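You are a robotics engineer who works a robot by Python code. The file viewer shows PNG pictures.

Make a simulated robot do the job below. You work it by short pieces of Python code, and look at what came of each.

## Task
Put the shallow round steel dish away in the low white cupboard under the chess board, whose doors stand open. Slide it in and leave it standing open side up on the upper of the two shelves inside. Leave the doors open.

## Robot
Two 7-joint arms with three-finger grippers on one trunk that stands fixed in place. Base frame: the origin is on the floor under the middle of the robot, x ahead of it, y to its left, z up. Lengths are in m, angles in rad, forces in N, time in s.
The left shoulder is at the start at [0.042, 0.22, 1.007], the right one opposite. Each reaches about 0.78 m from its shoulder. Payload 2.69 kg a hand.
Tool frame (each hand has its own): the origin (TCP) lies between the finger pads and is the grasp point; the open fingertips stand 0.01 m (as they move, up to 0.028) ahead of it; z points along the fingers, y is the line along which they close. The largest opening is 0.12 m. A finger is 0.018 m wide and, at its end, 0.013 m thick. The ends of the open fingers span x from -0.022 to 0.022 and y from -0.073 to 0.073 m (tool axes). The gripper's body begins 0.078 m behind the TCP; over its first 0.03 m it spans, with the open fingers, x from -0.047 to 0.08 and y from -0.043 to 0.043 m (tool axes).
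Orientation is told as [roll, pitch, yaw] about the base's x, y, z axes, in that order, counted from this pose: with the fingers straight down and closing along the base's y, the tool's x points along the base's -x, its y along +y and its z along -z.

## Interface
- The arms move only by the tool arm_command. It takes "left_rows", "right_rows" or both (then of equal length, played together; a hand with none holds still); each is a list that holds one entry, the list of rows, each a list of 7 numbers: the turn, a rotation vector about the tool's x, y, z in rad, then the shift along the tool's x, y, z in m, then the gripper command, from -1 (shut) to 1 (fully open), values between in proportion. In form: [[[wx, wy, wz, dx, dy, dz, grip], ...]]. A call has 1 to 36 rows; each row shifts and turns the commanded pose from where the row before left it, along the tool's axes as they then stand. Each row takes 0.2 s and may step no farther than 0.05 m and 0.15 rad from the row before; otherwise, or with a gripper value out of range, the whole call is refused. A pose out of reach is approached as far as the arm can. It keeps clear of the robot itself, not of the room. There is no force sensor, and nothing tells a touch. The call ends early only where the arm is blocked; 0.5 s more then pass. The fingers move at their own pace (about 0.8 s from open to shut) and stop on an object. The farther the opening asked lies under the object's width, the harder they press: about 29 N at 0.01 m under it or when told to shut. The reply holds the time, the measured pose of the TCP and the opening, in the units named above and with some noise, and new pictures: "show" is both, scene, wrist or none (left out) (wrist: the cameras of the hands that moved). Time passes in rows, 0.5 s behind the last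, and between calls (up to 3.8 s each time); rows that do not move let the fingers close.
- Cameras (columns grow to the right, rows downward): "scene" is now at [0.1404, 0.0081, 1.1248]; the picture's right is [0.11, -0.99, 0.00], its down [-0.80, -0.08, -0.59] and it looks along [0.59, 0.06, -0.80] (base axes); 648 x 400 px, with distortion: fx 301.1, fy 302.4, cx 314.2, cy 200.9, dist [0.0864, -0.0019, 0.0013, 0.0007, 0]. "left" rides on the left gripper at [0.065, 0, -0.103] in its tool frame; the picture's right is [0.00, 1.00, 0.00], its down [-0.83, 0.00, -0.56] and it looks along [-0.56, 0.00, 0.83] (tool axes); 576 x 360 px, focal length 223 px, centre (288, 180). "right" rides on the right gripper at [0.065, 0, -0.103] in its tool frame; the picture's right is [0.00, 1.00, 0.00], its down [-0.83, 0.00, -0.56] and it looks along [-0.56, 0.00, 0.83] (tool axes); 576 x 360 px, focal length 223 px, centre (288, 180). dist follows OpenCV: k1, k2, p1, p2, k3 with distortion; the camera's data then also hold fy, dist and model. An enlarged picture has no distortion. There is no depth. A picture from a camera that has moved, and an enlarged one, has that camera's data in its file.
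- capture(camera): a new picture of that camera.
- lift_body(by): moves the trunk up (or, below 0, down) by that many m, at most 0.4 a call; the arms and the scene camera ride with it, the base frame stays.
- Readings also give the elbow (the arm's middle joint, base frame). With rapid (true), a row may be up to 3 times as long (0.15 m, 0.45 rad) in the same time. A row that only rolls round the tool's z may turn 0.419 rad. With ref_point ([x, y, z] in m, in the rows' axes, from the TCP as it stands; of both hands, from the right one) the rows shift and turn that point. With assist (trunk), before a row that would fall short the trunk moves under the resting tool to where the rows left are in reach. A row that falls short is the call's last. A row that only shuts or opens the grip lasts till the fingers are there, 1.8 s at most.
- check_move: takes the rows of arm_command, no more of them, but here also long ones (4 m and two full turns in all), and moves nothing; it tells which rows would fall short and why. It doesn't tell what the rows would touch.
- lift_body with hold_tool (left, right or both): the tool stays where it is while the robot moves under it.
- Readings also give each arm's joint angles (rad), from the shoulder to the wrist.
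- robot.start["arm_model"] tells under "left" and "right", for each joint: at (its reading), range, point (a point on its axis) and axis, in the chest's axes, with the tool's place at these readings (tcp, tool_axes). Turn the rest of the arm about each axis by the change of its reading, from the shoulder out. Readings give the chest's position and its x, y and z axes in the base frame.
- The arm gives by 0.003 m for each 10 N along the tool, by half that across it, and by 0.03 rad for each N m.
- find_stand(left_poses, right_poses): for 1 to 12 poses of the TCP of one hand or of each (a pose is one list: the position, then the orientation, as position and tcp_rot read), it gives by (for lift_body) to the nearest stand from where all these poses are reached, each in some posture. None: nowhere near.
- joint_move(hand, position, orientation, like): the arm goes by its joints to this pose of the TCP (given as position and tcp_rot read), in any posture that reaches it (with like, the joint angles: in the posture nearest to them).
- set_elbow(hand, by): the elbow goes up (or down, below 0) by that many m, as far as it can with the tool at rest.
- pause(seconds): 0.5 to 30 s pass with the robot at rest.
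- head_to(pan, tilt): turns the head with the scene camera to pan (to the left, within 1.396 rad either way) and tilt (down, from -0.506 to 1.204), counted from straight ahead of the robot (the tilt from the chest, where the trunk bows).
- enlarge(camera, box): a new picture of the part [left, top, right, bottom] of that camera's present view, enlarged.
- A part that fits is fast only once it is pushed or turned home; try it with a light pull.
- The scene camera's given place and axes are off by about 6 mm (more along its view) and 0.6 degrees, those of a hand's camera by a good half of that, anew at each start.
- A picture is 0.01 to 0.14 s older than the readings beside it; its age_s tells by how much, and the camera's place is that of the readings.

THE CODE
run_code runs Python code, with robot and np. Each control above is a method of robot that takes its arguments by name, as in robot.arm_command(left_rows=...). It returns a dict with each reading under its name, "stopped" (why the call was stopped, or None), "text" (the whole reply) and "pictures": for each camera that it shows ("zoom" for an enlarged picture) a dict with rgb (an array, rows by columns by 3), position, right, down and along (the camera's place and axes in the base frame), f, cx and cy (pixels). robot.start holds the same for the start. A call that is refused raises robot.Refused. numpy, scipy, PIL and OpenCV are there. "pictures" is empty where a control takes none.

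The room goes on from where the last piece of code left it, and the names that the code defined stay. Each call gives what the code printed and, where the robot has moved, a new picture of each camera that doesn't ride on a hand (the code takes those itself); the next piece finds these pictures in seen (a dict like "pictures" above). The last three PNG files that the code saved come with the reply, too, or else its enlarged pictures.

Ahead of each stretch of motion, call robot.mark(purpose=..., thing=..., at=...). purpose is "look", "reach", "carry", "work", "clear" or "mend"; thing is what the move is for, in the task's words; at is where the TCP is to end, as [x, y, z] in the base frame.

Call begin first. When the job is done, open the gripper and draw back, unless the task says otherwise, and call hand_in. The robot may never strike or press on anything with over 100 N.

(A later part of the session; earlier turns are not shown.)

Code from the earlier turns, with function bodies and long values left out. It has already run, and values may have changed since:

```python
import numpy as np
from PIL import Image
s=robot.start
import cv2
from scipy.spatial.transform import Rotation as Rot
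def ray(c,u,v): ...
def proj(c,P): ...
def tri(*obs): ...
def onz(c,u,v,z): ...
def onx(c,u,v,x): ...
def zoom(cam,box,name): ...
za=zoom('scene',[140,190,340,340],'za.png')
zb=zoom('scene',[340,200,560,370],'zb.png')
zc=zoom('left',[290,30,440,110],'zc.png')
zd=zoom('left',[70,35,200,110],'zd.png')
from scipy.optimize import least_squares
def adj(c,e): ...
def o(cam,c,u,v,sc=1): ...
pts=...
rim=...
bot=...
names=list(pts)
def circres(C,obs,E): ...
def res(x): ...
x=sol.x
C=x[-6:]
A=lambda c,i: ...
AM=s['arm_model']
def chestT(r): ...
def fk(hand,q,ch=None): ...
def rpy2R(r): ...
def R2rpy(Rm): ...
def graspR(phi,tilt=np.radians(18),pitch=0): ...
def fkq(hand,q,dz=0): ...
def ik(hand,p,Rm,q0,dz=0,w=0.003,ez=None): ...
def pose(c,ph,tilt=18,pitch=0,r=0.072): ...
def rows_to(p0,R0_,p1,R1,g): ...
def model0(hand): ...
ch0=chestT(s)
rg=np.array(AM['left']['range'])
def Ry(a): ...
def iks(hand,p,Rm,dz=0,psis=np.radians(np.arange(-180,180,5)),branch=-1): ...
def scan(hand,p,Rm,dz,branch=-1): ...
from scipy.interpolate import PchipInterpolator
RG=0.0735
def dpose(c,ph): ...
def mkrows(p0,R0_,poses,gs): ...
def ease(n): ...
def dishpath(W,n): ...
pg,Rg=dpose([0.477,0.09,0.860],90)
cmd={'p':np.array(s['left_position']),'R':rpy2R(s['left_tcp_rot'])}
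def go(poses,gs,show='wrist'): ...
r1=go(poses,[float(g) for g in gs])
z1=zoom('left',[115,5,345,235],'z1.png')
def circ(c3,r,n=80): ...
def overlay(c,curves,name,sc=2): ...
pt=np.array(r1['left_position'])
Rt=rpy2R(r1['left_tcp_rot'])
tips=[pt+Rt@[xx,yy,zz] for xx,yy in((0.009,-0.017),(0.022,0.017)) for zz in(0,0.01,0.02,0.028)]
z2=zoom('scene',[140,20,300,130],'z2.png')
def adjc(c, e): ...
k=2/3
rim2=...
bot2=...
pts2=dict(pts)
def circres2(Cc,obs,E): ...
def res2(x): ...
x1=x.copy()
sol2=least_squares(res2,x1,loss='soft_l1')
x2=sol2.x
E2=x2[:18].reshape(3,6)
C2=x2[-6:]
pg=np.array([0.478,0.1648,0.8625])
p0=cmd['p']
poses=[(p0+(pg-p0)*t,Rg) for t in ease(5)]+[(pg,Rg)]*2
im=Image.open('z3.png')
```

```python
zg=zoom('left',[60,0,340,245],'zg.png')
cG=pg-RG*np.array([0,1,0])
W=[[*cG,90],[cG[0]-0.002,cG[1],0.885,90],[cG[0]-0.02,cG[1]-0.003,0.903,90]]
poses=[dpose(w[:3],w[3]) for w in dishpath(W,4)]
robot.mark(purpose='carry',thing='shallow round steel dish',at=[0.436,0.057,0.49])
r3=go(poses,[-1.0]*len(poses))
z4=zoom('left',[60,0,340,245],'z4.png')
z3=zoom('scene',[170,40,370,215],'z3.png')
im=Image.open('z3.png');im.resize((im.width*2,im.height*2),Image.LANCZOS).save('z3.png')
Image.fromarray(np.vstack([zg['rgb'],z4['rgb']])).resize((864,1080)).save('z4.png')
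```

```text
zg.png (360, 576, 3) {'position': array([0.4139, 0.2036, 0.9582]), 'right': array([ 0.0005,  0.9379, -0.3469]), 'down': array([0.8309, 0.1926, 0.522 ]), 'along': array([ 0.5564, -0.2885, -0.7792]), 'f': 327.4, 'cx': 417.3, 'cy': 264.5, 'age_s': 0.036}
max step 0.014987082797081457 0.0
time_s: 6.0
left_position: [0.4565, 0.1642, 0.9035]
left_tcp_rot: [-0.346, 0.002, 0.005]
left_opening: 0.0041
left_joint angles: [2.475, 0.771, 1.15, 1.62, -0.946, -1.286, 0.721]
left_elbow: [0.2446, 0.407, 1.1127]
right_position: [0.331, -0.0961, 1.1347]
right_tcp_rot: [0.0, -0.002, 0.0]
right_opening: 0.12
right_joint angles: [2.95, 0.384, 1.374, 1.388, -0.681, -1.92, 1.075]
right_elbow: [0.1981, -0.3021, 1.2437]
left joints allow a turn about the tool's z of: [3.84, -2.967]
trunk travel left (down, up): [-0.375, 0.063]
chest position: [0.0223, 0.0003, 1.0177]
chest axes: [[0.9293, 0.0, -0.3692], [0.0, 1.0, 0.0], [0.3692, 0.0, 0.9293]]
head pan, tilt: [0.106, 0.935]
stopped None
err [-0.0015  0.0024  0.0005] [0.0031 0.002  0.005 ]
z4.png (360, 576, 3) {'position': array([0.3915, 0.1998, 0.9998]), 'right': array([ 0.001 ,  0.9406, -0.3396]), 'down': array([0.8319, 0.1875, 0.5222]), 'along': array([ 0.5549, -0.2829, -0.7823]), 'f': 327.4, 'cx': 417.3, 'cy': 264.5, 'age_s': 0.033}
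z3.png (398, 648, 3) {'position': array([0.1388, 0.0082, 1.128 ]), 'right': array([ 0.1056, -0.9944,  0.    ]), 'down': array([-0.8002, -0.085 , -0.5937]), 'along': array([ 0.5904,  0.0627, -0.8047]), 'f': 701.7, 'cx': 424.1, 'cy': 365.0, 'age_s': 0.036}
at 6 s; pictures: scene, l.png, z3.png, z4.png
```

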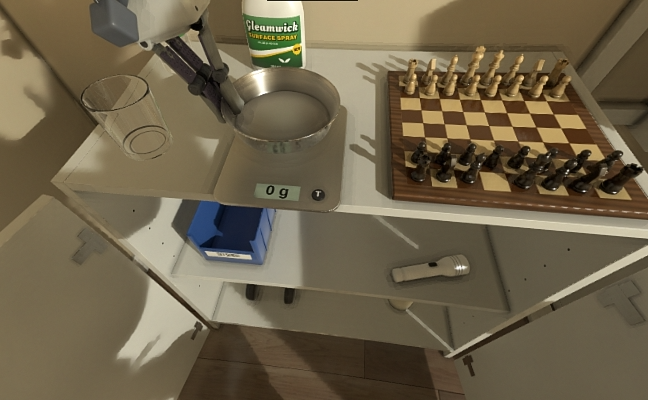

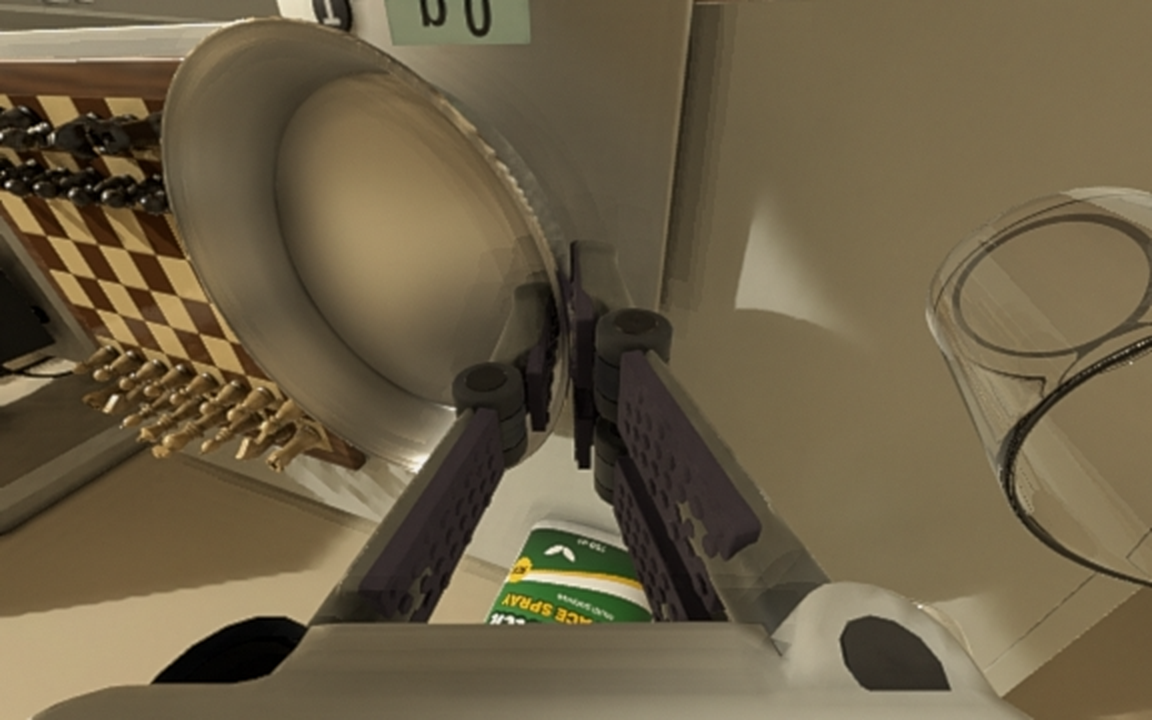

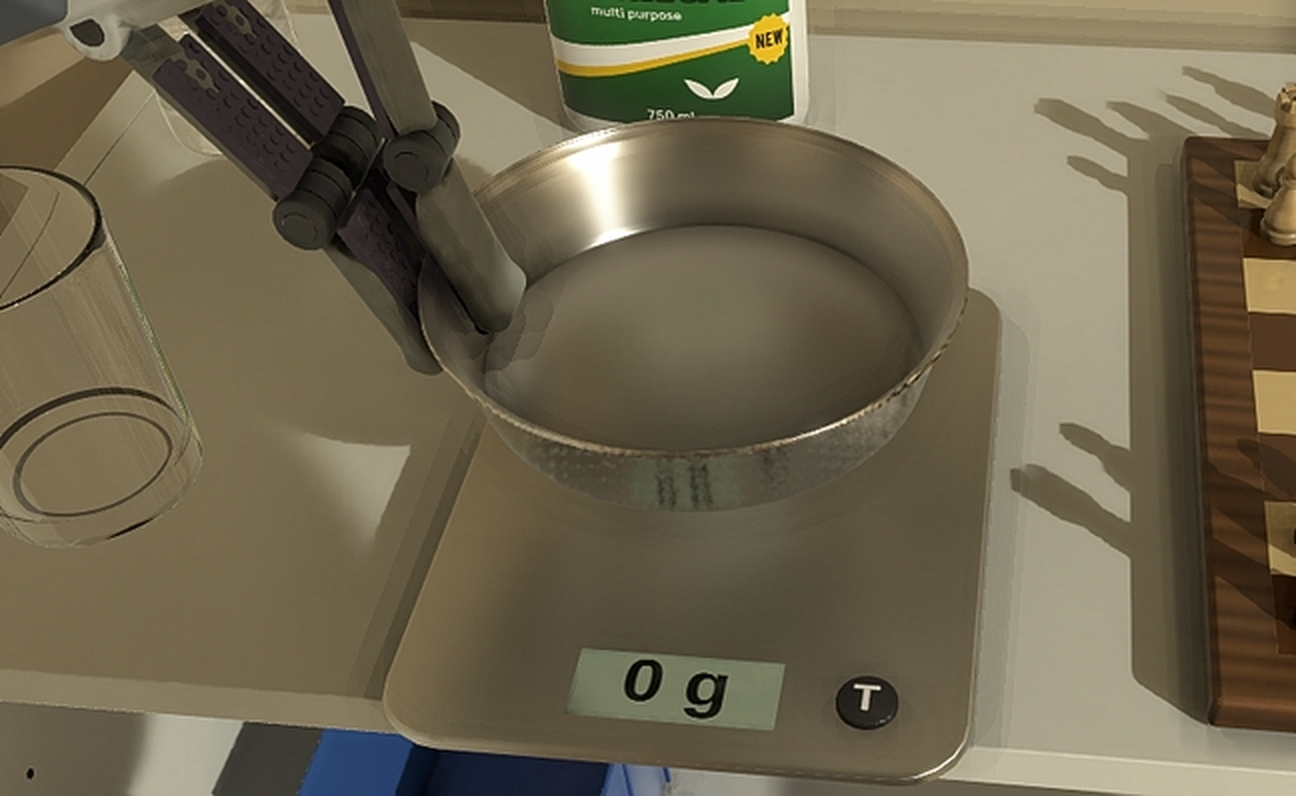

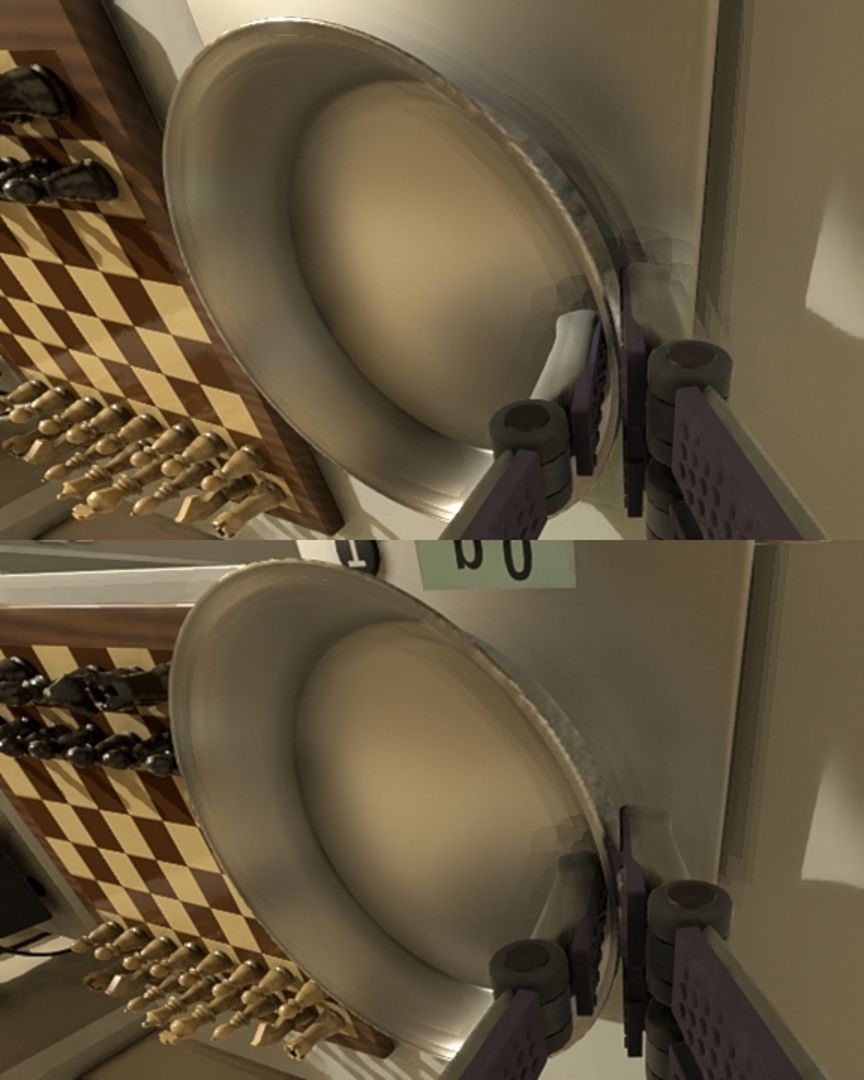

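```python
def door_d(P):
    P=np.atleast_2d(P);a=np.array([0.351,0.393]);u=np.array([-0.981,0.194]);n=np.array([-0.194,-0.981])
    t=(P[:,:2]-a)@u;dn=(P[:,:2]-a)@n
    return np.sqrt(np.maximum(dn,0)**2+np.maximum(P[:,2]-0.797,0)**2+np.maximum(-t,0)**2+np.maximum(t-0.39,0)**2)
def top_d(P):
    P=np.atleast_2d(P)
    def box(lo,hi): return np.linalg.norm(np.maximum(0,np.maximum(np.array(lo)-P,P-np.array(hi))),axis=1)
    return np.minimum(box([0.374,-0.39,0.781],[0.77,0.41,0.80]),box([0.346,0.005,0.798],[0.57,0.176,0.82]))
def report(w,dz=0,ps=(-40,-20,0,20,40)):
    p,Rm=dpose(w[:3],w[3]);Q,El,W,mg=iks('left',p,Rm,dz,np.radians(ps))
    fa=[top_d(W+np.linspace(0,1,30)[:,None]*(e-W)).min() for e in El]
    print(np.round(w,3),'wr',W.round(3),'door',door_d(El).round(3),'fore',np.round(fa,3),scan('left',p,Rm,dz)[0][10:38])
cur=[cG[0]-0.02,cG[1]-0.003,0.903,90]
W1=[cur,[0.36,0.03,0.908,90],[0.275,-0.055,0.885,90],[0.262,-0.09,0.81,90],[0.262,-0.125,0.68,90],[0.265,-0.125,0.58,92],[0.28,-0.10,0.522,100]]
for w in dishpath(W1,22):report(w)
W2=[W1[-1],[0.38,-0.03,0.512,128],[0.495,0.005,0.503,152]]
for w in dishpath(W2,8):report(w)
poses=[dpose(w[:3],w[3]) for w in dishpath(W1,22)+dishpath(W2,10)]
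print(robot.check_move(left_rows=[mkrows(cmd['p'],cmd['R'],poses,[-1]*len(poses))])['text'])
```

```text
[ 0.448  0.084  0.904 90.   ] wr [0.448 0.232 1.111] door [0.152 0.203 0.264 0.327 0.384] fore [0.171 0.225 0.283 0.296 0.296] 66666666................1111
[ 0.434  0.077  0.906 90.   ] wr [0.434 0.226 1.112] door [0.15  0.202 0.266 0.33  0.39 ] fore [0.169 0.226 0.286 0.297 0.297] 66666666...............11111
[ 0.417  0.067  0.907 90.   ] wr [0.417 0.216 1.114] door [0.147 0.202 0.268 0.335 0.396] fore [0.168 0.227 0.29  0.296 0.296] 66666666..............111111
[ 0.397  0.055  0.908 90.   ] wr [0.397 0.204 1.114] door [0.145 0.202 0.271 0.34  0.403] fore [0.166 0.227 0.294 0.296 0.296] 6666666...............111111
[ 0.374  0.04   0.908 90.   ] wr [0.374 0.189 1.115] door [0.144 0.203 0.275 0.347 0.411] fore [0.165 0.228 0.292 0.295 0.295] 6666666..............1111111
[ 0.35   0.022  0.908 90.   ] wr [0.35  0.171 1.114] door [0.146 0.207 0.281 0.354 0.421] fore [0.163 0.229 0.291 0.294 0.294] 6666666..............1111111
[ 0.322 -0.002  0.904 90.   ] wr [0.322 0.147 1.111] door [0.151 0.212 0.288 0.363 0.431] fore [0.161 0.23  0.289 0.292 0.292] 666666..............11111111
[ 0.294 -0.029  0.897 90.   ] wr [0.294 0.12  1.104] door [0.158 0.219 0.296 0.373 0.442] fore [0.158 0.23  0.287 0.288 0.288] 666666..............11111111
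[ 0.276 -0.053  0.886 90.   ] wr [0.276 0.095 1.093] door [0.165 0.222 0.3   0.378 0.448] fore [0.153 0.225 0.282 0.282 0.282] 666666...............1111111
[ 0.267 -0.072  0.86  90.   ] wr [0.267 0.077 1.066] door [0.156 0.205 0.283 0.364 0.438] fore [0.132 0.201 0.258 0.259 0.259] 666666.................11111
[ 0.262 -0.087  0.818 90.   ] wr [0.262 0.061 1.025] door [0.141 0.17  0.243 0.326 0.407] fore [0.107 0.158 0.215 0.221 0.221] 666666....................11
[ 0.262 -0.101  0.78  90.   ] wr [0.262 0.048 0.987] door [0.143 0.144 0.204 0.286 0.369] fore [0.1   0.124 0.174 0.187 0.187] 666666......................
[ 0.262 -0.114  0.743 90.   ] wr [0.262 0.035 0.95 ] door [0.155 0.131 0.171 0.245 0.328] fore [0.102 0.102 0.134 0.154 0.154] 666666......................
[ 0.262 -0.123  0.706 90.   ] wr [0.262 0.026 0.913] door [0.167 0.129 0.146 0.21  0.29 ] fore [0.111 0.093 0.103 0.125 0.125] 666666......................
[ 0.262 -0.125  0.671 90.021] wr [0.262 0.024 0.877] door [0.173 0.131 0.129 0.18  0.255] fore [0.102 0.097 0.086 0.1   0.102] 6666........................
[ 0.263 -0.125  0.636 90.413] wr [0.262 0.024 0.843] door [0.177 0.134 0.12  0.158 0.226] fore [0.088 0.088 0.083 0.081 0.085] 555.........................
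[ 0.264 -0.125  0.605 91.138] wr [0.261 0.024 0.812] door [0.18  0.138 0.118 0.145 0.205] fore [0.085 0.085 0.085 0.072 0.073] 5555........................
[ 0.265 -0.125  0.58  92.017] wr [0.26  0.024 0.786] door [0.184 0.141 0.12  0.138 0.191] fore [0.087 0.087 0.087 0.071 0.065] 55555.......................
[ 0.268 -0.121  0.559 93.734] wr [0.258 0.028 0.766] door [0.184 0.142 0.12  0.132 0.181] fore [0.093 0.093 0.093 0.076 0.062] 55555.......................
[ 0.273 -0.113  0.543 96.127] wr [0.257 0.035 0.749] door [0.18  0.138 0.117 0.126 0.171] fore [0.102 0.102 0.102 0.081 0.06 ] 555555......................
[ 0.277 -0.106  0.53  98.347] wr [0.255 0.042 0.737] door [0.177 0.135 0.113 0.12  0.164] fore [0.109 0.109 0.109 0.085 0.061] 555555......................
[  0.28   -0.1     0.522 100.   ] wr [0.254 0.046 0.729] door [0.175 0.133 0.111 0.117 0.159] fore [0.115 0.115 0.115 0.089 0.063] 555555......................
[  0.291  -0.089   0.521 103.641] wr [0.256 0.055 0.727] door [0.169 0.126 0.104 0.111 0.155] fore [0.114 0.114 0.114 0.089 0.064] 555555......................
[  0.312  -0.072   0.518 109.977] wr [0.261 0.068 0.725] door [0.159 0.117 0.094 0.104 0.15 ] fore [0.112 0.112 0.112 0.087 0.064] 5555555....................7
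[  0.342  -0.051   0.516 118.213] wr [0.271 0.08  0.722] door [0.151 0.108 0.086 0.099 0.147] fore [0.106 0.106 0.106 0.083 0.061] 5555555...................77
[  0.377  -0.031   0.512 127.273] wr [0.287 0.087 0.719] door [0.147 0.105 0.084 0.1   0.148] fore [0.099 0.099 0.096 0.073 0.052] 5555555..................777
[  0.415  -0.016   0.509 136.032] wr [0.308 0.087 0.716] door [0.149 0.109 0.089 0.106 0.153] fore [0.091 0.091 0.084 0.06  0.04 ] 55555555................7777
[  0.451  -0.005   0.506 143.509] wr [0.331 0.084 0.713] door [0.154 0.116 0.098 0.115 0.16 ] fore [0.08  0.08  0.07  0.046 0.026] 55555555...............77777
[  0.479   0.002   0.504 148.969] wr [0.351 0.079 0.711] door [0.16  0.125 0.109 0.125 0.167] fore [0.074 0.073 0.059 0.034 0.014] 55555555...............77777
[  0.495   0.005   0.503 152.   ] wr [0.364 0.075 0.71 ] door [0.166 0.132 0.117 0.133 0.172] fore [0.072 0.069 0.053 0.027 0.007] 55555555...............77777
every row is in reach
at 6 s; pictures: scene
```

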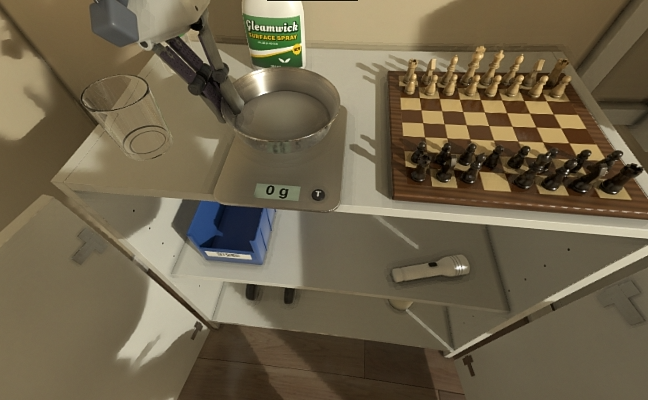

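```python
W1=[cur,[0.36,0.03,0.908,90],[0.275,-0.055,0.885,90],[0.26,-0.09,0.81,90],[0.26,-0.122,0.68,90]]
poses=[dpose(w[:3],w[3]) for w in dishpath(W1,17)]
robot.mark(purpose='carry',thing='shallow round steel dish',at=[0.432,0.04,0.49])
r4=go(poses,[-1.0]*len(poses))
Image.fromarray(robot.capture(camera='right')['pictures']['right']['rgb']).resize((1152,720),Image.LANCZOS).save('r.png')
```

```text
max step 0.03980176707905802 0.0
time_s: 9.8
left_position: [0.2635, -0.0473, 0.6799]
left_tcp_rot: [-0.346, 0.002, 0.001]
left_opening: 0.0041
left_joint angles: [2.231, 0.045, 0.841, 2.143, -2.032, -0.534, 2.295]
left_elbow: [0.3235, 0.2115, 1.072]
right_position: [0.3311, -0.0961, 1.1347]
right_tcp_rot: [0.0, -0.002, 0.0]
right_opening: 0.12
right_joint angles: [2.953, 0.384, 1.375, 1.386, -0.681, -1.92, 1.075]
right_elbow: [0.196, -0.3039, 1.2417]
left joints allow a turn about the tool's z of: [6.283, -1.92]
trunk travel left (down, up): [-0.375, 0.063]
chest position: [0.0233, -0.0003, 1.0169]
chest axes: [[0.9287, 0.0, -0.3709], [0.0, 1.0, 0.0], [0.3709, 0.0, 0.9287]]
head pan, tilt: [0.106, 0.935]
stopped None
err [ 0.0035  0.0012 -0.0001] [0.0031 0.002  0.001 ]
at 10 s; pictures: scene, l.png, r.png
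```

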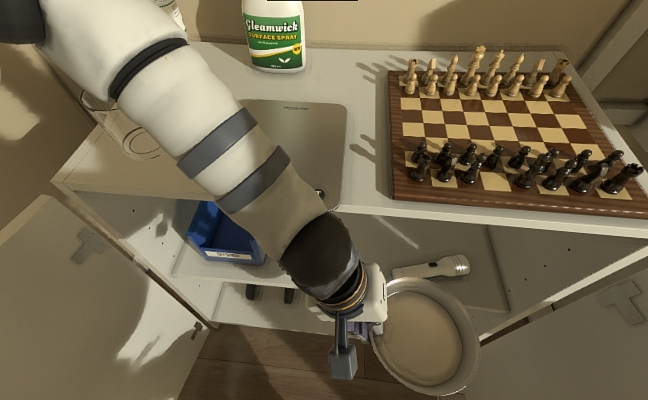

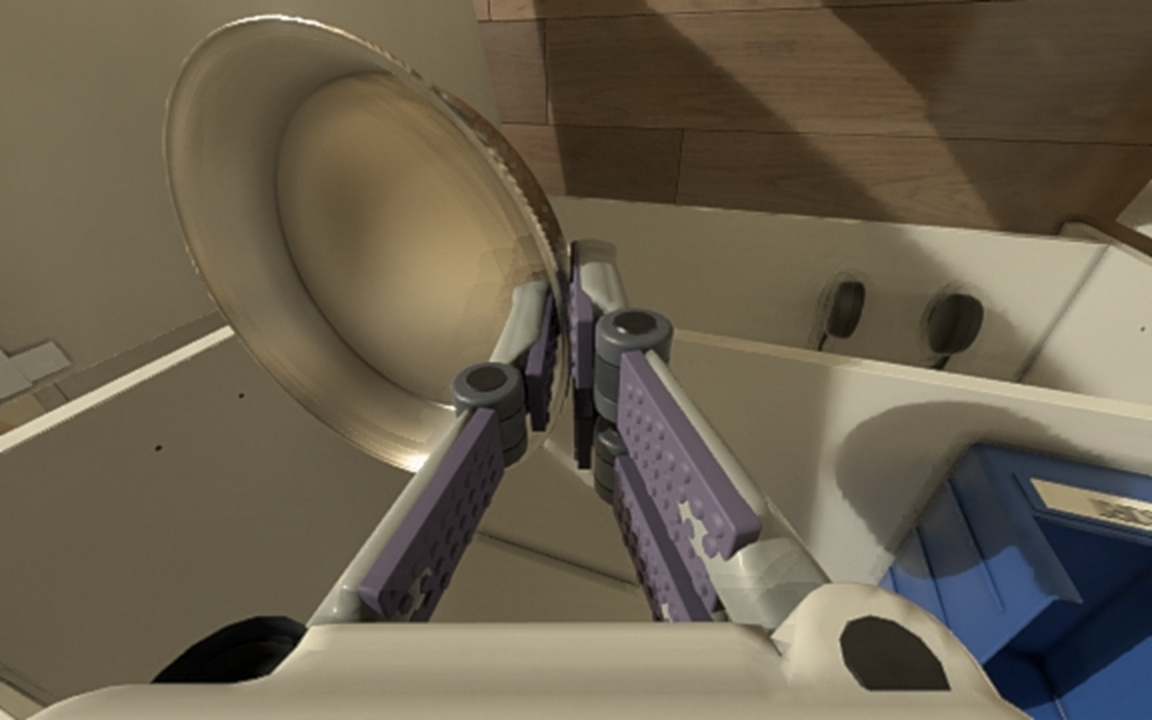

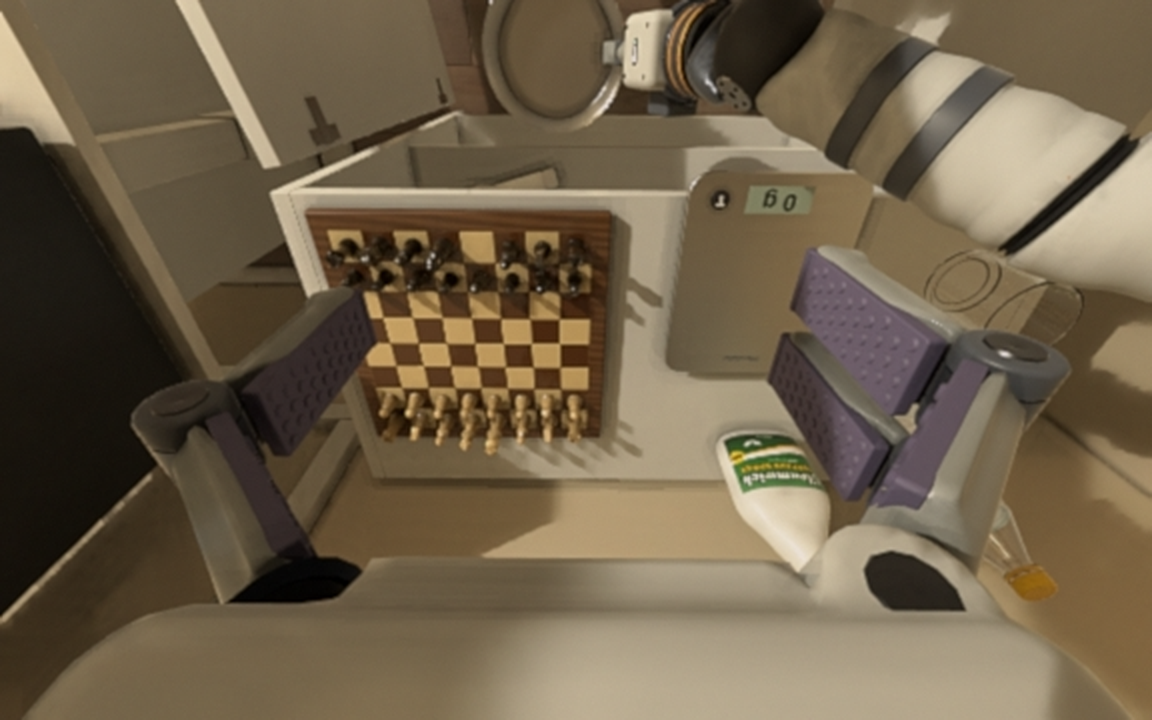

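```python
def jac(q,ch):
    m=AM['left'];Rm=np.eye(3);t=np.zeros(3);P=[];Ax=[]
    for i in range(7):
        p=np.array(m['point'][i]);a=np.array(m['axis'][i]);a=a/np.linalg.norm(a)
        P.append(Rm@p+t);Ax.append(Rm@a)
        Ri=Rot.from_rotvec(a*(q[i]-m['at'][i])).as_matrix();t=t+Rm@(p-Ri@p);Rm=Rm@Ri
    tcp=ch[1]@(Rm@np.array(m['tcp'])+t)+ch[0];P=np.array(P)@ch[1].T+ch[0];Ax=np.array(Ax)@ch[1].T
    return np.vstack([np.cross(Ax,tcp-P).T,Ax.T]),tcp,ch[1]@Rm@np.array(m['tool_axes']).T,P
def sim(q,poses,ch=ch0,qh=None,kn=0):
    q=np.array(q,float);out=[]
    for p,Rm in poses:
        for it in range(3):
            J,t,Rt_,P=jac(q,ch);e=np.r_[p-t,Rot.from_matrix(Rm@Rt_.T).as_rotvec()]
            Jp=np.linalg.pinv(J);q=q+Jp@e
            if qh is not None and it==0: q=q+kn*(np.eye(7)-Jp@J)@(qh-q)
        out.append((q.copy(),jac(q,ch)[3]))
    return out
o_=sim(r3['left_joint angles'],poses);print('min-norm',o_[-1][0],o_[-1][1][3]);print('real',r4['left_joint angles'],r4['left_elbow'])
for nm,qh in(('start',np.array(s['left_joint angles'])),('mid',rg.mean(1))):
  for kn in(0.02,0.1,0.3):
    o_=sim(r3['left_joint angles'],poses,qh=qh,kn=kn);print(nm,kn,o_[-1][0],o_[-1][1][3])
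ps=np.arange(-50,71,10)
Q,El,W,mg=iks('left',cmd['p'],cmd['R'],0,np.radians(ps))
for a,q,e in zip(ps,Q,El):print(a,q.round(2),e.round(3),door_d(e).round(3),top_d(W+np.linspace(0,1,30)[:,None]*(e-W)).min().round(3))
# forearm radius from the picture
Sc=adjc(seen['scene'],E2[0]);P,_=fk('left',r4['left_joint angles'],chestT(r4));a=P[5];u=P[4]-P[5];u/=np.linalg.norm(u)
for uv in[(178,163),(245,107),(216,205),(283,147),(280,262),(325,210),(112,92),(185,40),(305,290),(358,255),(350,232)]:
    oo,d=ray(Sc,*uv);n=np.cross(d,u);n/=np.linalg.norm(n)
    tt=np.linalg.lstsq(np.stack([u,-d],1),oo-a,rcond=None)[0]
    print(uv,'radius',round(abs((oo-a)@n),3),'along',tt[0].round(3))
print(proj(Sc,P[3:]))
```

```text
min-norm [ 2.2571  0.0344  0.837   2.1553 -2.0426 -0.5219  2.3255] [0.3257 0.2091 1.0755]
real [2.231, 0.045, 0.841, 2.143, -2.032, -0.534, 2.295] [0.3235, 0.2115, 1.072]
start 0.02 [ 2.2084  0.0764  0.8796  2.1553 -2.0244 -0.5834  2.267 ] [0.3287 0.2206 1.0625]
start 0.1 [ 2.0441  0.1924  1.0264  2.1553 -2.0085 -0.7769  2.1205] [0.332 0.252 1.018]
start 0.3 [ 1.8473  0.2862  1.2061  2.1553 -2.0313 -0.9825  1.9923] [0.3254 0.277  0.9659]
mid 0.02 [ 2.3016 -0.0073  0.7985  2.1553 -2.0693 -0.4642  2.3897] [0.322  0.1977 1.087 ]
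mid 0.1 [ 2.5947 -0.3677  0.5623  2.1552 -0.2158  0.1776  0.8098] [0.2696 0.1014 1.1466]
mid 0.3 [ 2.5409 -0.2903  0.6024  2.1552  0.2917  0.1815  0.2481] [0.2832 0.1214 1.1391]
-50 [ 0.74  0.11  2.23  2.15 -2.55 -1.92  1.23] [0.158 0.23  0.74 ] [0.198] 0.109
-40 [ 0.86  0.19  2.12  2.15 -2.44 -1.82  1.36] [0.188 0.252 0.756] [0.17] 0.108
-30 [ 1.    0.26  1.99  2.15 -2.34 -1.71  1.48] [0.216 0.271 0.778] [0.146] 0.105
-20 [ 1.14  0.31  1.86  2.15 -2.26 -1.59  1.59] [0.243 0.284 0.805] [0.128] 0.098
-10 [ 1.3   0.35  1.72  2.15 -2.19 -1.47  1.68] [0.267 0.292 0.837] [0.122] 0.09
0 [ 1.45  0.36  1.57  2.15 -2.13 -1.34  1.77] [0.289 0.295 0.871] [0.131] 0.09
10 [ 1.61  0.35  1.42  2.15 -2.09 -1.2   1.86] [0.306 0.292 0.907] [0.154] 0.099
20 [ 1.76  0.31  1.28  2.15 -2.05 -1.06  1.94] [0.32  0.284 0.945] [0.186] 0.108
30 [ 1.91  0.26  1.15  2.15 -2.02 -0.92  2.03] [0.328 0.271 0.982] [0.223] 0.109
40 [ 2.04  0.19  1.03  2.15 -2.01 -0.78  2.12] [0.332 0.252 1.018] [0.263] 0.109
50 [ 2.17  0.11  0.92  2.15 -2.01 -0.63  2.22] [0.33  0.23  1.051] [0.303] 0.109
60 [ 2.28  0.01  0.82  2.15 -2.05 -0.49  2.35] [0.324 0.203 1.081] [0.343] 0.109
70 [ 2.38 -0.09  0.73  2.15 -2.16 -0.35  2.55] [0.312 0.174 1.107] [0.382] 0.109
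(178, 163) radius 0.035 along 0.128
(245, 107) radius 0.031 along 0.129
(216, 205) radius 0.037 along 0.087
(283, 147) radius 0.034 along 0.087
(280, 262) radius 0.032 along 0.014
(325, 210) radius 0.027 along 0.021
(112, 92) radius 0.033 along 0.188
(185, 40) radius 0.029 along 0.186
(305, 290) radius 0.034 along -0.022
(358, 255) radius 0.024 along -0.034
(350, 232) radius 0.032 along -0.01
[[-21.699  -58.7942]
 [157.977   70.9042]
 [316.1721 246.5568]
 [334.4371 272.4278]
 [369.9164 322.7743]]
at 10 s; pictures: none, as the robot has not moved
```

```python
cur=[0.26,-0.122,0.68,90]
def trial(psi,Wp,n=20,verbose=True):
    Q,El,W,mg=iks('left',cmd['p'],cmd['R'],0,np.radians([psi]))
    ws=dishpath(Wp,n);poses=[dpose(w[:3],w[3]) for w in ws]
    o_=sim(Q[0],poses)
    print('psi',psi,'elbow',El[0].round(3))
    for i,(w,(q,P)) in enumerate(zip(ws,o_)):
        if verbose and (i%3==1):
            seg=P[5]+np.linspace(0,1,30)[:,None]*(P[3]-P[5])
            print(np.round(w,3),q.round(2),'el',P[3].round(3),'door',door_d(P[3]).round(3),'fore',top_d(seg).min().round(3))
Wp=[cur,[0.265,-0.12,0.58,92],[0.29,-0.09,0.522,102],[0.38,-0.03,0.514,126],[0.495,0.005,0.506,150]]
for psi in(-20,-35,-45):trial(psi,Wp)
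```

```text
psi -20 elbow [0.243 0.284 0.805]
[ 0.26  -0.122  0.657 90.102] [ 1.11  0.33  1.83  2.11 -2.31 -1.54  1.56] el [0.235 0.288 0.798] door [0.126] fore 0.096
[ 0.263 -0.121  0.599 91.304] [ 1.03  0.35  1.77  1.99 -2.41 -1.39  1.49] el [0.215 0.294 0.783] door [0.124] fore 0.086
[ 0.284 -0.097  0.527 99.662] [ 0.91  0.4   1.75  1.82 -2.54 -1.18  1.51] el [0.185 0.308 0.768] door [0.116] fore 0.108
[  0.34   -0.052   0.516 116.139] [ 0.85  0.47  1.85  1.8  -2.61 -1.15  1.7 ] el [0.17  0.327 0.767] door [0.099] fore 0.104
[  0.407  -0.019   0.512 132.271] [ 0.85  0.44  1.95  1.7  -2.65 -1.15  1.86] el [0.173 0.321 0.766] door [0.105] fore 0.088
[  0.463  -0.002   0.508 143.831] [ 0.88  0.36  2.02  1.55 -2.68 -1.15  1.97] el [0.184 0.3   0.765] door [0.124] fore 0.073
[  0.495   0.005   0.506 150.   ] [ 0.91  0.3   2.05  1.43 -2.69 -1.14  2.02] el [0.195 0.282 0.766] door [0.139] fore 0.067
psi -35 elbow [0.202 0.262 0.767]
[ 0.26  -0.122  0.657 90.102] [ 0.9   0.25  2.03  2.11 -2.43 -1.7   1.39] el [0.193 0.268 0.762] door [0.153] fore 0.097
[ 0.263 -0.121  0.599 91.304] [ 0.82  0.29  1.98  1.99 -2.52 -1.52  1.32] el [0.172 0.278 0.752] door [0.147] fore 0.086
[ 0.284 -0.097  0.527 99.662] [ 0.71  0.34  1.98  1.82 -2.62 -1.29  1.33] el [0.143 0.294 0.743] door [0.137] fore 0.108
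[  0.34   -0.052   0.516 116.139] [ 0.66  0.39  2.09  1.8  -2.69 -1.24  1.5 ] el [0.13  0.31  0.743] door [0.125] fore 0.104
[  0.407  -0.019   0.512 132.271] [ 0.67  0.35  2.2   1.7  -2.74 -1.23  1.67] el [0.136 0.299 0.742] door [0.134] fore 0.088
[  0.463  -0.002   0.508 143.831] [ 0.72  0.27  2.26  1.55 -2.79 -1.22  1.78] el [0.152 0.276 0.742] door [0.153] fore 0.073
[  0.495   0.005   0.506 150.   ] [ 0.76  0.2   2.3   1.43 -2.82 -1.21  1.84] el [0.166 0.258 0.745] door [0.168] fore 0.068
psi -45 elbow [0.173 0.241 0.747]
[ 0.26  -0.122  0.657 90.102] [ 0.77  0.18  2.15  2.11 -2.53 -1.8   1.27] el [0.164 0.249 0.743] door [0.177] fore 0.097
[ 0.263 -0.121  0.599 91.304] [ 0.7   0.23  2.11  1.99 -2.6  -1.6   1.2 ] el [0.143 0.262 0.736] door [0.169] fore 0.086
[ 0.284 -0.097  0.527 99.662] [ 0.59  0.28  2.13  1.82 -2.69 -1.36  1.21] el [0.115 0.279 0.73 ] door [0.158] fore 0.108
[  0.34   -0.052   0.516 116.139] [ 0.54  0.32  2.25  1.8  -2.75 -1.3   1.37] el [0.103 0.291 0.73 ] door [0.148] fore 0.104
[  0.407  -0.019   0.512 132.271] [ 0.56  0.27  2.35  1.7  -2.81 -1.28  1.53] el [0.112 0.278 0.729] door [0.16] fore 0.088
[  0.463  -0.002   0.508 143.831] [ 0.63  0.18  2.42  1.55 -2.87 -1.26  1.65] el [0.131 0.254 0.731] door [0.179] fore 0.073
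[  0.495   0.005   0.506 150.   ] [ 0.68  0.12  2.45  1.43 -2.91 -1.24  1.71] el [0.148 0.237 0.735] door [0.192] fore 0.068
at 10 s; pictures: none, as the robot has not moved
```

```python
robot.mark(purpose='carry',thing='shallow round steel dish',at=[0.432,0.04,0.492])
r5=robot.set_elbow(hand='left',by=-0.272);print(r5['text'],r5['stopped'])
c5=robot.capture(camera='left')['pictures']['left']
Image.fromarray(c5['rgb']).resize((1152,720),Image.LANCZOS).save('l.png')
z5=zoom('left',[300,130,576,305],'z5.png')
im=Image.open('z5.png');im.resize((im.width*2,im.height*2),Image.LANCZOS).save('z5.png')
```

```text
time_s: 11.8
left_position: [0.2626, -0.047, 0.6796]
left_tcp_rot: [-0.345, 0.0, 0.003]
left_opening: 0.0041
left_joint angles: [1.129, 0.312, 1.873, 2.152, -2.265, -1.606, 1.576]
left_elbow: [0.2394, 0.2831, 0.8036]
right_position: [0.331, -0.0962, 1.1347]
right_tcp_rot: [0.0, -0.002, 0.0]
right_opening: 0.12
right_joint angles: [2.958, 0.38, 1.379, 1.379, -0.681, -1.929, 1.075]
right_elbow: [0.197, -0.3017, 1.2397]
trunk travel left (down, up): [-0.375, 0.063]
chest position: [0.0239, -0.0002, 1.0146]
chest axes: [[0.9266, 0.0001, -0.3761], [0.0, 1.0, 0.0001], [0.3761, -0.0001, 0.9266]]
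head pan, tilt: [0.106, 0.935] None
z5.png (360, 576, 3) {'position': array([ 0.1976, -0.0114,  0.7762]), 'right': array([ 0.003 ,  0.9407, -0.3392]), 'down': array([0.8314, 0.1861, 0.5235]), 'along': array([ 0.5556, -0.2837, -0.7815]), 'f': 458.4, 'cx': -16.5, 'cy': 102.9, 'age_s': 0.036}
at 12 s; pictures: scene, l.png, z5.png
```

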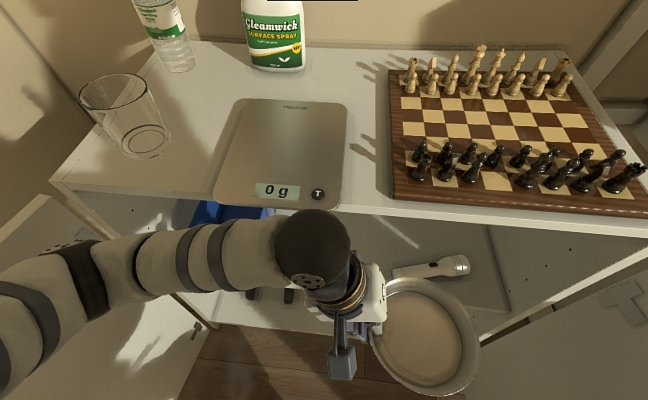

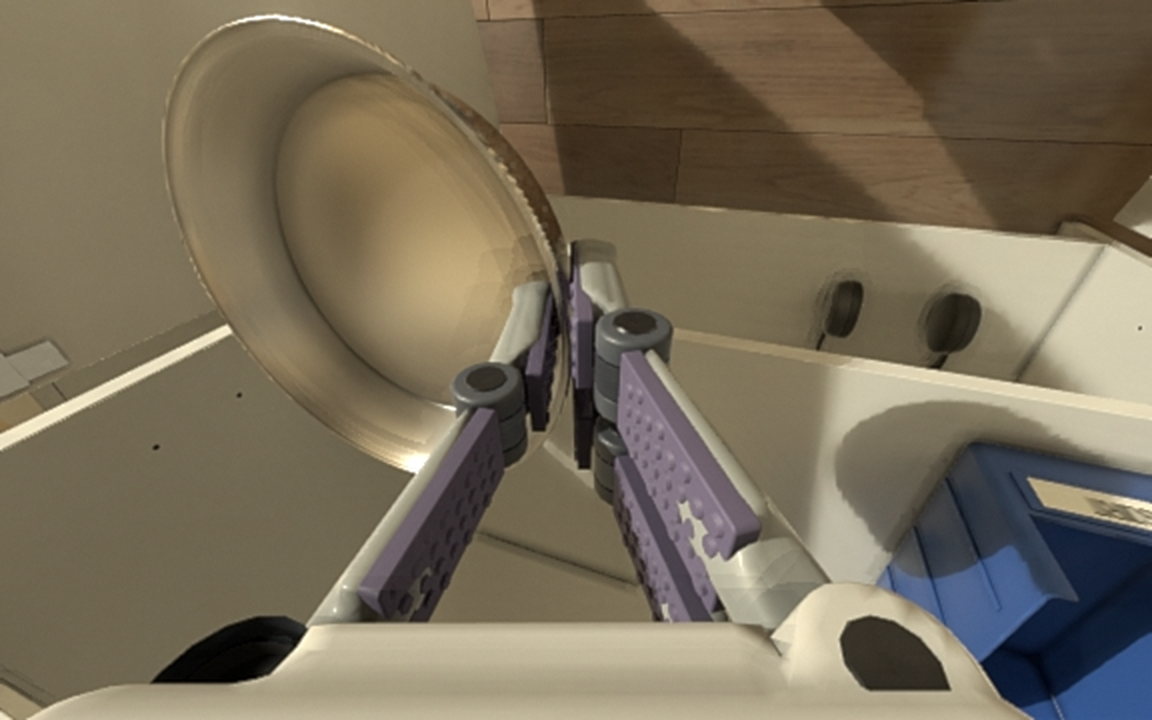

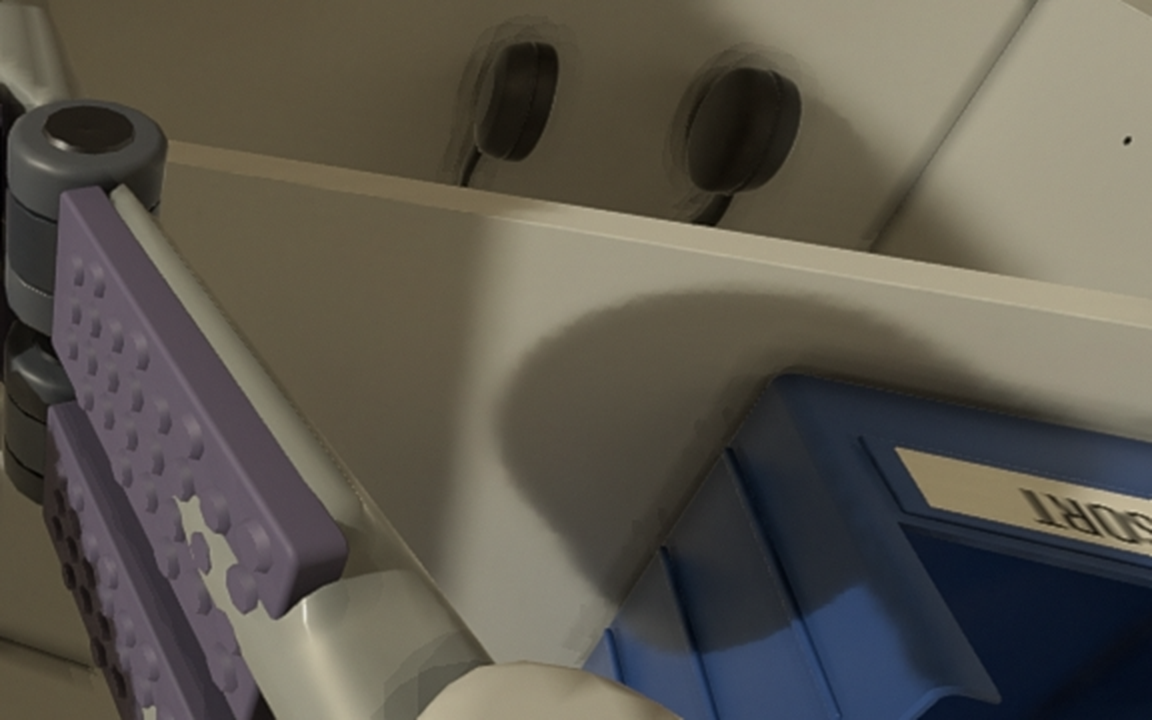

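```python
Z5=adjc(z5,E2[1]);ZA=adjc(za,E2[0]);ZB=adjc(zb,E2[0]);C5=adjc(c5,E2[1])
for a,b in[((757,402),(778,374)),((780,327),(727,450)),((805,217),(664,547)),((828,117),(608,630)),((702,375),(895,447))]:
    print(tri((ZA,a[0]/2,a[1]/2),(Z5,b[0]/2,b[1]/2)))
print('holes',tri((ZB,931/2,419/2),(C5,239/2,395/2)),tri((ZB,1003/2,365/2),(C5,156/2,447/2)),tri((adjc(zd,E2[1]),151,232),(C5,239/2,395/2)))
for z in(0.44,0.446,0.452):
    print(z,onz(Z5,85,163/2,z),onz(Z5,575,164,z),onz(ZA,648,550/2,z),onz(ZA,137,222,z),onz(adjc(zc,E2[1]),100,171.5,z))
print('back',onz(C5,240,267,0.446),onz(C5,318,293,0.446))
def dp2(w): return pose(w[:3],w[3],w[4],0,RG)
Wp=[[0.26,-0.122,0.68,90,20],[0.265,-0.12,0.585,92,20.4],[0.29,-0.09,0.526,102,21],[0.38,-0.03,0.517,126,21.3],[0.50,0.008,0.508,150,21.3]]
def dishpath5(W,n):
    W=np.array(W,float);d=np.r_[0,np.cumsum(np.linalg.norm(np.diff(W*[1,1,1,0.003,0.003],axis=0),axis=1))]
    f=PchipInterpolator(d/d[-1],W);return [f(t) for t in ease(n)]
ws=dishpath5(Wp,20);poses=[dp2(w) for w in ws]
for w,(q,P) in list(zip(ws,sim(r5['left_joint angles'],poses,chestT(r5))))[1::2]:
    seg=P[5]+np.linspace(0,1,30)[:,None]*(P[3]-P[5])
    print(np.round(w,3),q.round(2),'el',P[3].round(3),'door',door_d(P[3]).round(3),'fore',top_d(seg).min().round(3),'torch',round(np.hypot(w[0]-0.44,w[1]+0.135)-0.075,3))
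print(robot.check_move(left_rows=[mkrows(cmd['p'],cmd['R'],poses,[-1]*len(poses))])['text'])
```

```text
(array([0.433 , 0.1827, 0.4482]), [0.0017, 0.0017])
(array([0.4676, 0.1787, 0.4551]), [0.0019, 0.0019])
(array([0.5267, 0.1794, 0.4553]), [0.0023, 0.0023])
(array([0.5848, 0.1789, 0.457 ]), [0.0019, 0.0019])
(array([0.4261, 0.2003, 0.4846]), [0.0024, 0.0024])
holes (array([ 0.3517, -0.264 ,  0.6491]), [0.0041, 0.0041]) (array([ 0.352 , -0.2651,  0.6934]), [0.0039, 0.0039]) (array([ 0.3823, -0.2626,  0.6334]), [0.0243, 0.0243])
0.44 [ 0.3935 -0.041   0.44  ] [0.3908 0.2679 0.44  ] [ 0.3952 -0.0614  0.44  ] [0.3948 0.3965 0.44  ] [0.3927 0.2779 0.44  ]
0.446 [ 0.3899 -0.0404  0.446 ] [0.3872 0.2629 0.446 ] [ 0.3929 -0.0608  0.446 ] [0.3925 0.3931 0.446 ] [0.3919 0.2772 0.446 ]
0.452 [ 0.3862 -0.0398  0.452 ] [0.3837 0.2579 0.452 ] [ 0.3906 -0.0602  0.452 ] [0.3902 0.3898 0.452 ] [0.3911 0.2765 0.452 ]
back [ 0.7794 -0.2817  0.446 ] [ 0.7761 -0.0453  0.446 ]
[ 0.26  -0.122  0.657 90.116 20.058] [ 1.09  0.33  1.84  2.12 -2.32 -1.55  1.55] el [0.233 0.287 0.795] door [0.127] fore 0.096 torch 0.105
[ 0.262 -0.121  0.62  90.776 20.202] [ 1.04  0.34  1.8   2.04 -2.38 -1.45  1.51] el [0.22  0.292 0.786] door [0.124] fore 0.086 torch 0.104
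[ 0.266 -0.119  0.576 92.54  20.462] [ 0.98  0.36  1.76  1.94 -2.46 -1.33  1.47] el [0.204 0.296 0.775] door [0.124] fore 0.088 torch 0.099
[  0.286  -0.095   0.529 100.409  20.949] [ 0.88  0.42  1.77  1.84 -2.55 -1.18  1.51] el [0.18  0.312 0.766] door [0.112] fore 0.108 torch 0.085
[  0.32   -0.065   0.521 111.002  21.174] [ 0.84  0.47  1.83  1.84 -2.6  -1.15  1.63] el [0.169 0.327 0.766] door [0.1] fore 0.108 torch 0.064
[  0.367  -0.036   0.518 122.979  21.293] [ 0.82  0.48  1.91  1.8  -2.64 -1.14  1.76] el [0.165 0.332 0.766] door [0.096] fore 0.097 torch 0.048
[  0.411  -0.017   0.514 132.947  21.3  ] [ 0.82  0.45  1.98  1.71 -2.67 -1.14  1.86] el [0.168 0.323 0.764] door [0.104] fore 0.088 torch 0.046
[  0.451  -0.004   0.511 140.954  21.3  ] [ 0.84  0.4   2.03  1.61 -2.69 -1.14  1.93] el [0.176 0.31  0.763] door [0.116] fore 0.077 torch 0.057
[  0.481   0.004   0.509 146.693  21.3  ] [ 0.87  0.35  2.06  1.51 -2.7  -1.13  1.98] el [0.186 0.295 0.763] door [0.128] fore 0.07 torch 0.07
[  0.5     0.008   0.508 150.     21.3  ] [ 0.89  0.31  2.08  1.44 -2.71 -1.13  2.  ] el [0.193 0.285 0.764] door [0.137] fore 0.067 torch 0.08
every row is in reach
at 12 s; pictures: scene
```

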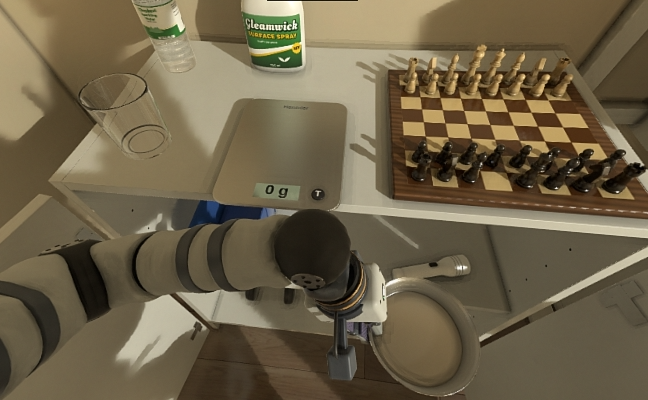

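```python
print('holes on wall',[ (lambda o_,d:(o_+d*(-0.3715-o_[1])/d[1]).round(4))(*ray(C5,u/2,v/2)) for u,v in[(239,395),(156,447)]])
robot.mark(purpose='carry',thing='shallow round steel dish',at=[0.436,0.045,0.492])
r6=go(poses,[-1.0]*len(poses))
z6=zoom('scene',[230,190,470,340],'z6.png')
im=Image.open('z6.png');im.resize((im.width*2,im.height*2),Image.LANCZOS).save('z6.png')
```

```text
holes on wall [array([ 0.4251, -0.3715,  0.5965]), array([ 0.4244, -0.3715,  0.6604])]
max step 0.028512013642081894 0.10627894521426794
time_s: 16.2
left_position: [0.4358, 0.0446, 0.5092]
left_tcp_rot: [-0.37, 0.005, 1.046]
left_opening: 0.0041
left_joint angles: [0.948, 0.335, 1.986, 1.443, -2.66, -1.098, 2.068]
left_elbow: [0.2025, 0.292, 0.7749]
right_position: [0.3311, -0.0961, 1.1345]
right_tcp_rot: [0.0, -0.002, 0.0]
right_opening: 0.12
right_joint angles: [2.957, 0.38, 1.379, 1.381, -0.681, -1.927, 1.075]
right_elbow: [0.197, -0.3017, 1.2397]
left joints allow a turn about the tool's z of: [6.283, -1.222]
trunk travel left (down, up): [-0.375, 0.063]
chest position: [0.0239, -0.0001, 1.0149]
chest axes: [[0.9269, 0.0, -0.3754], [0.0, 1.0, 0.0], [0.3754, 0.0, 0.9269]]
head pan, tilt: [0.106, 0.935]
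stopped None
err [-0.0005 -0.0001  0.0012] [-0.0035  0.004  -0.0012]
z6.png (398, 648, 3) {'position': array([0.1403, 0.0082, 1.1253]), 'right': array([ 0.1056, -0.9944,  0.    ]), 'down': array([-0.8002, -0.085 , -0.5937]), 'along': array([ 0.5904,  0.0627, -0.8047]), 'f': 817.1, 'cx': 230.8, 'cy': 29.3, 'age_s': 0.051}
at 16 s; pictures: scene, l.png, z6.png
```

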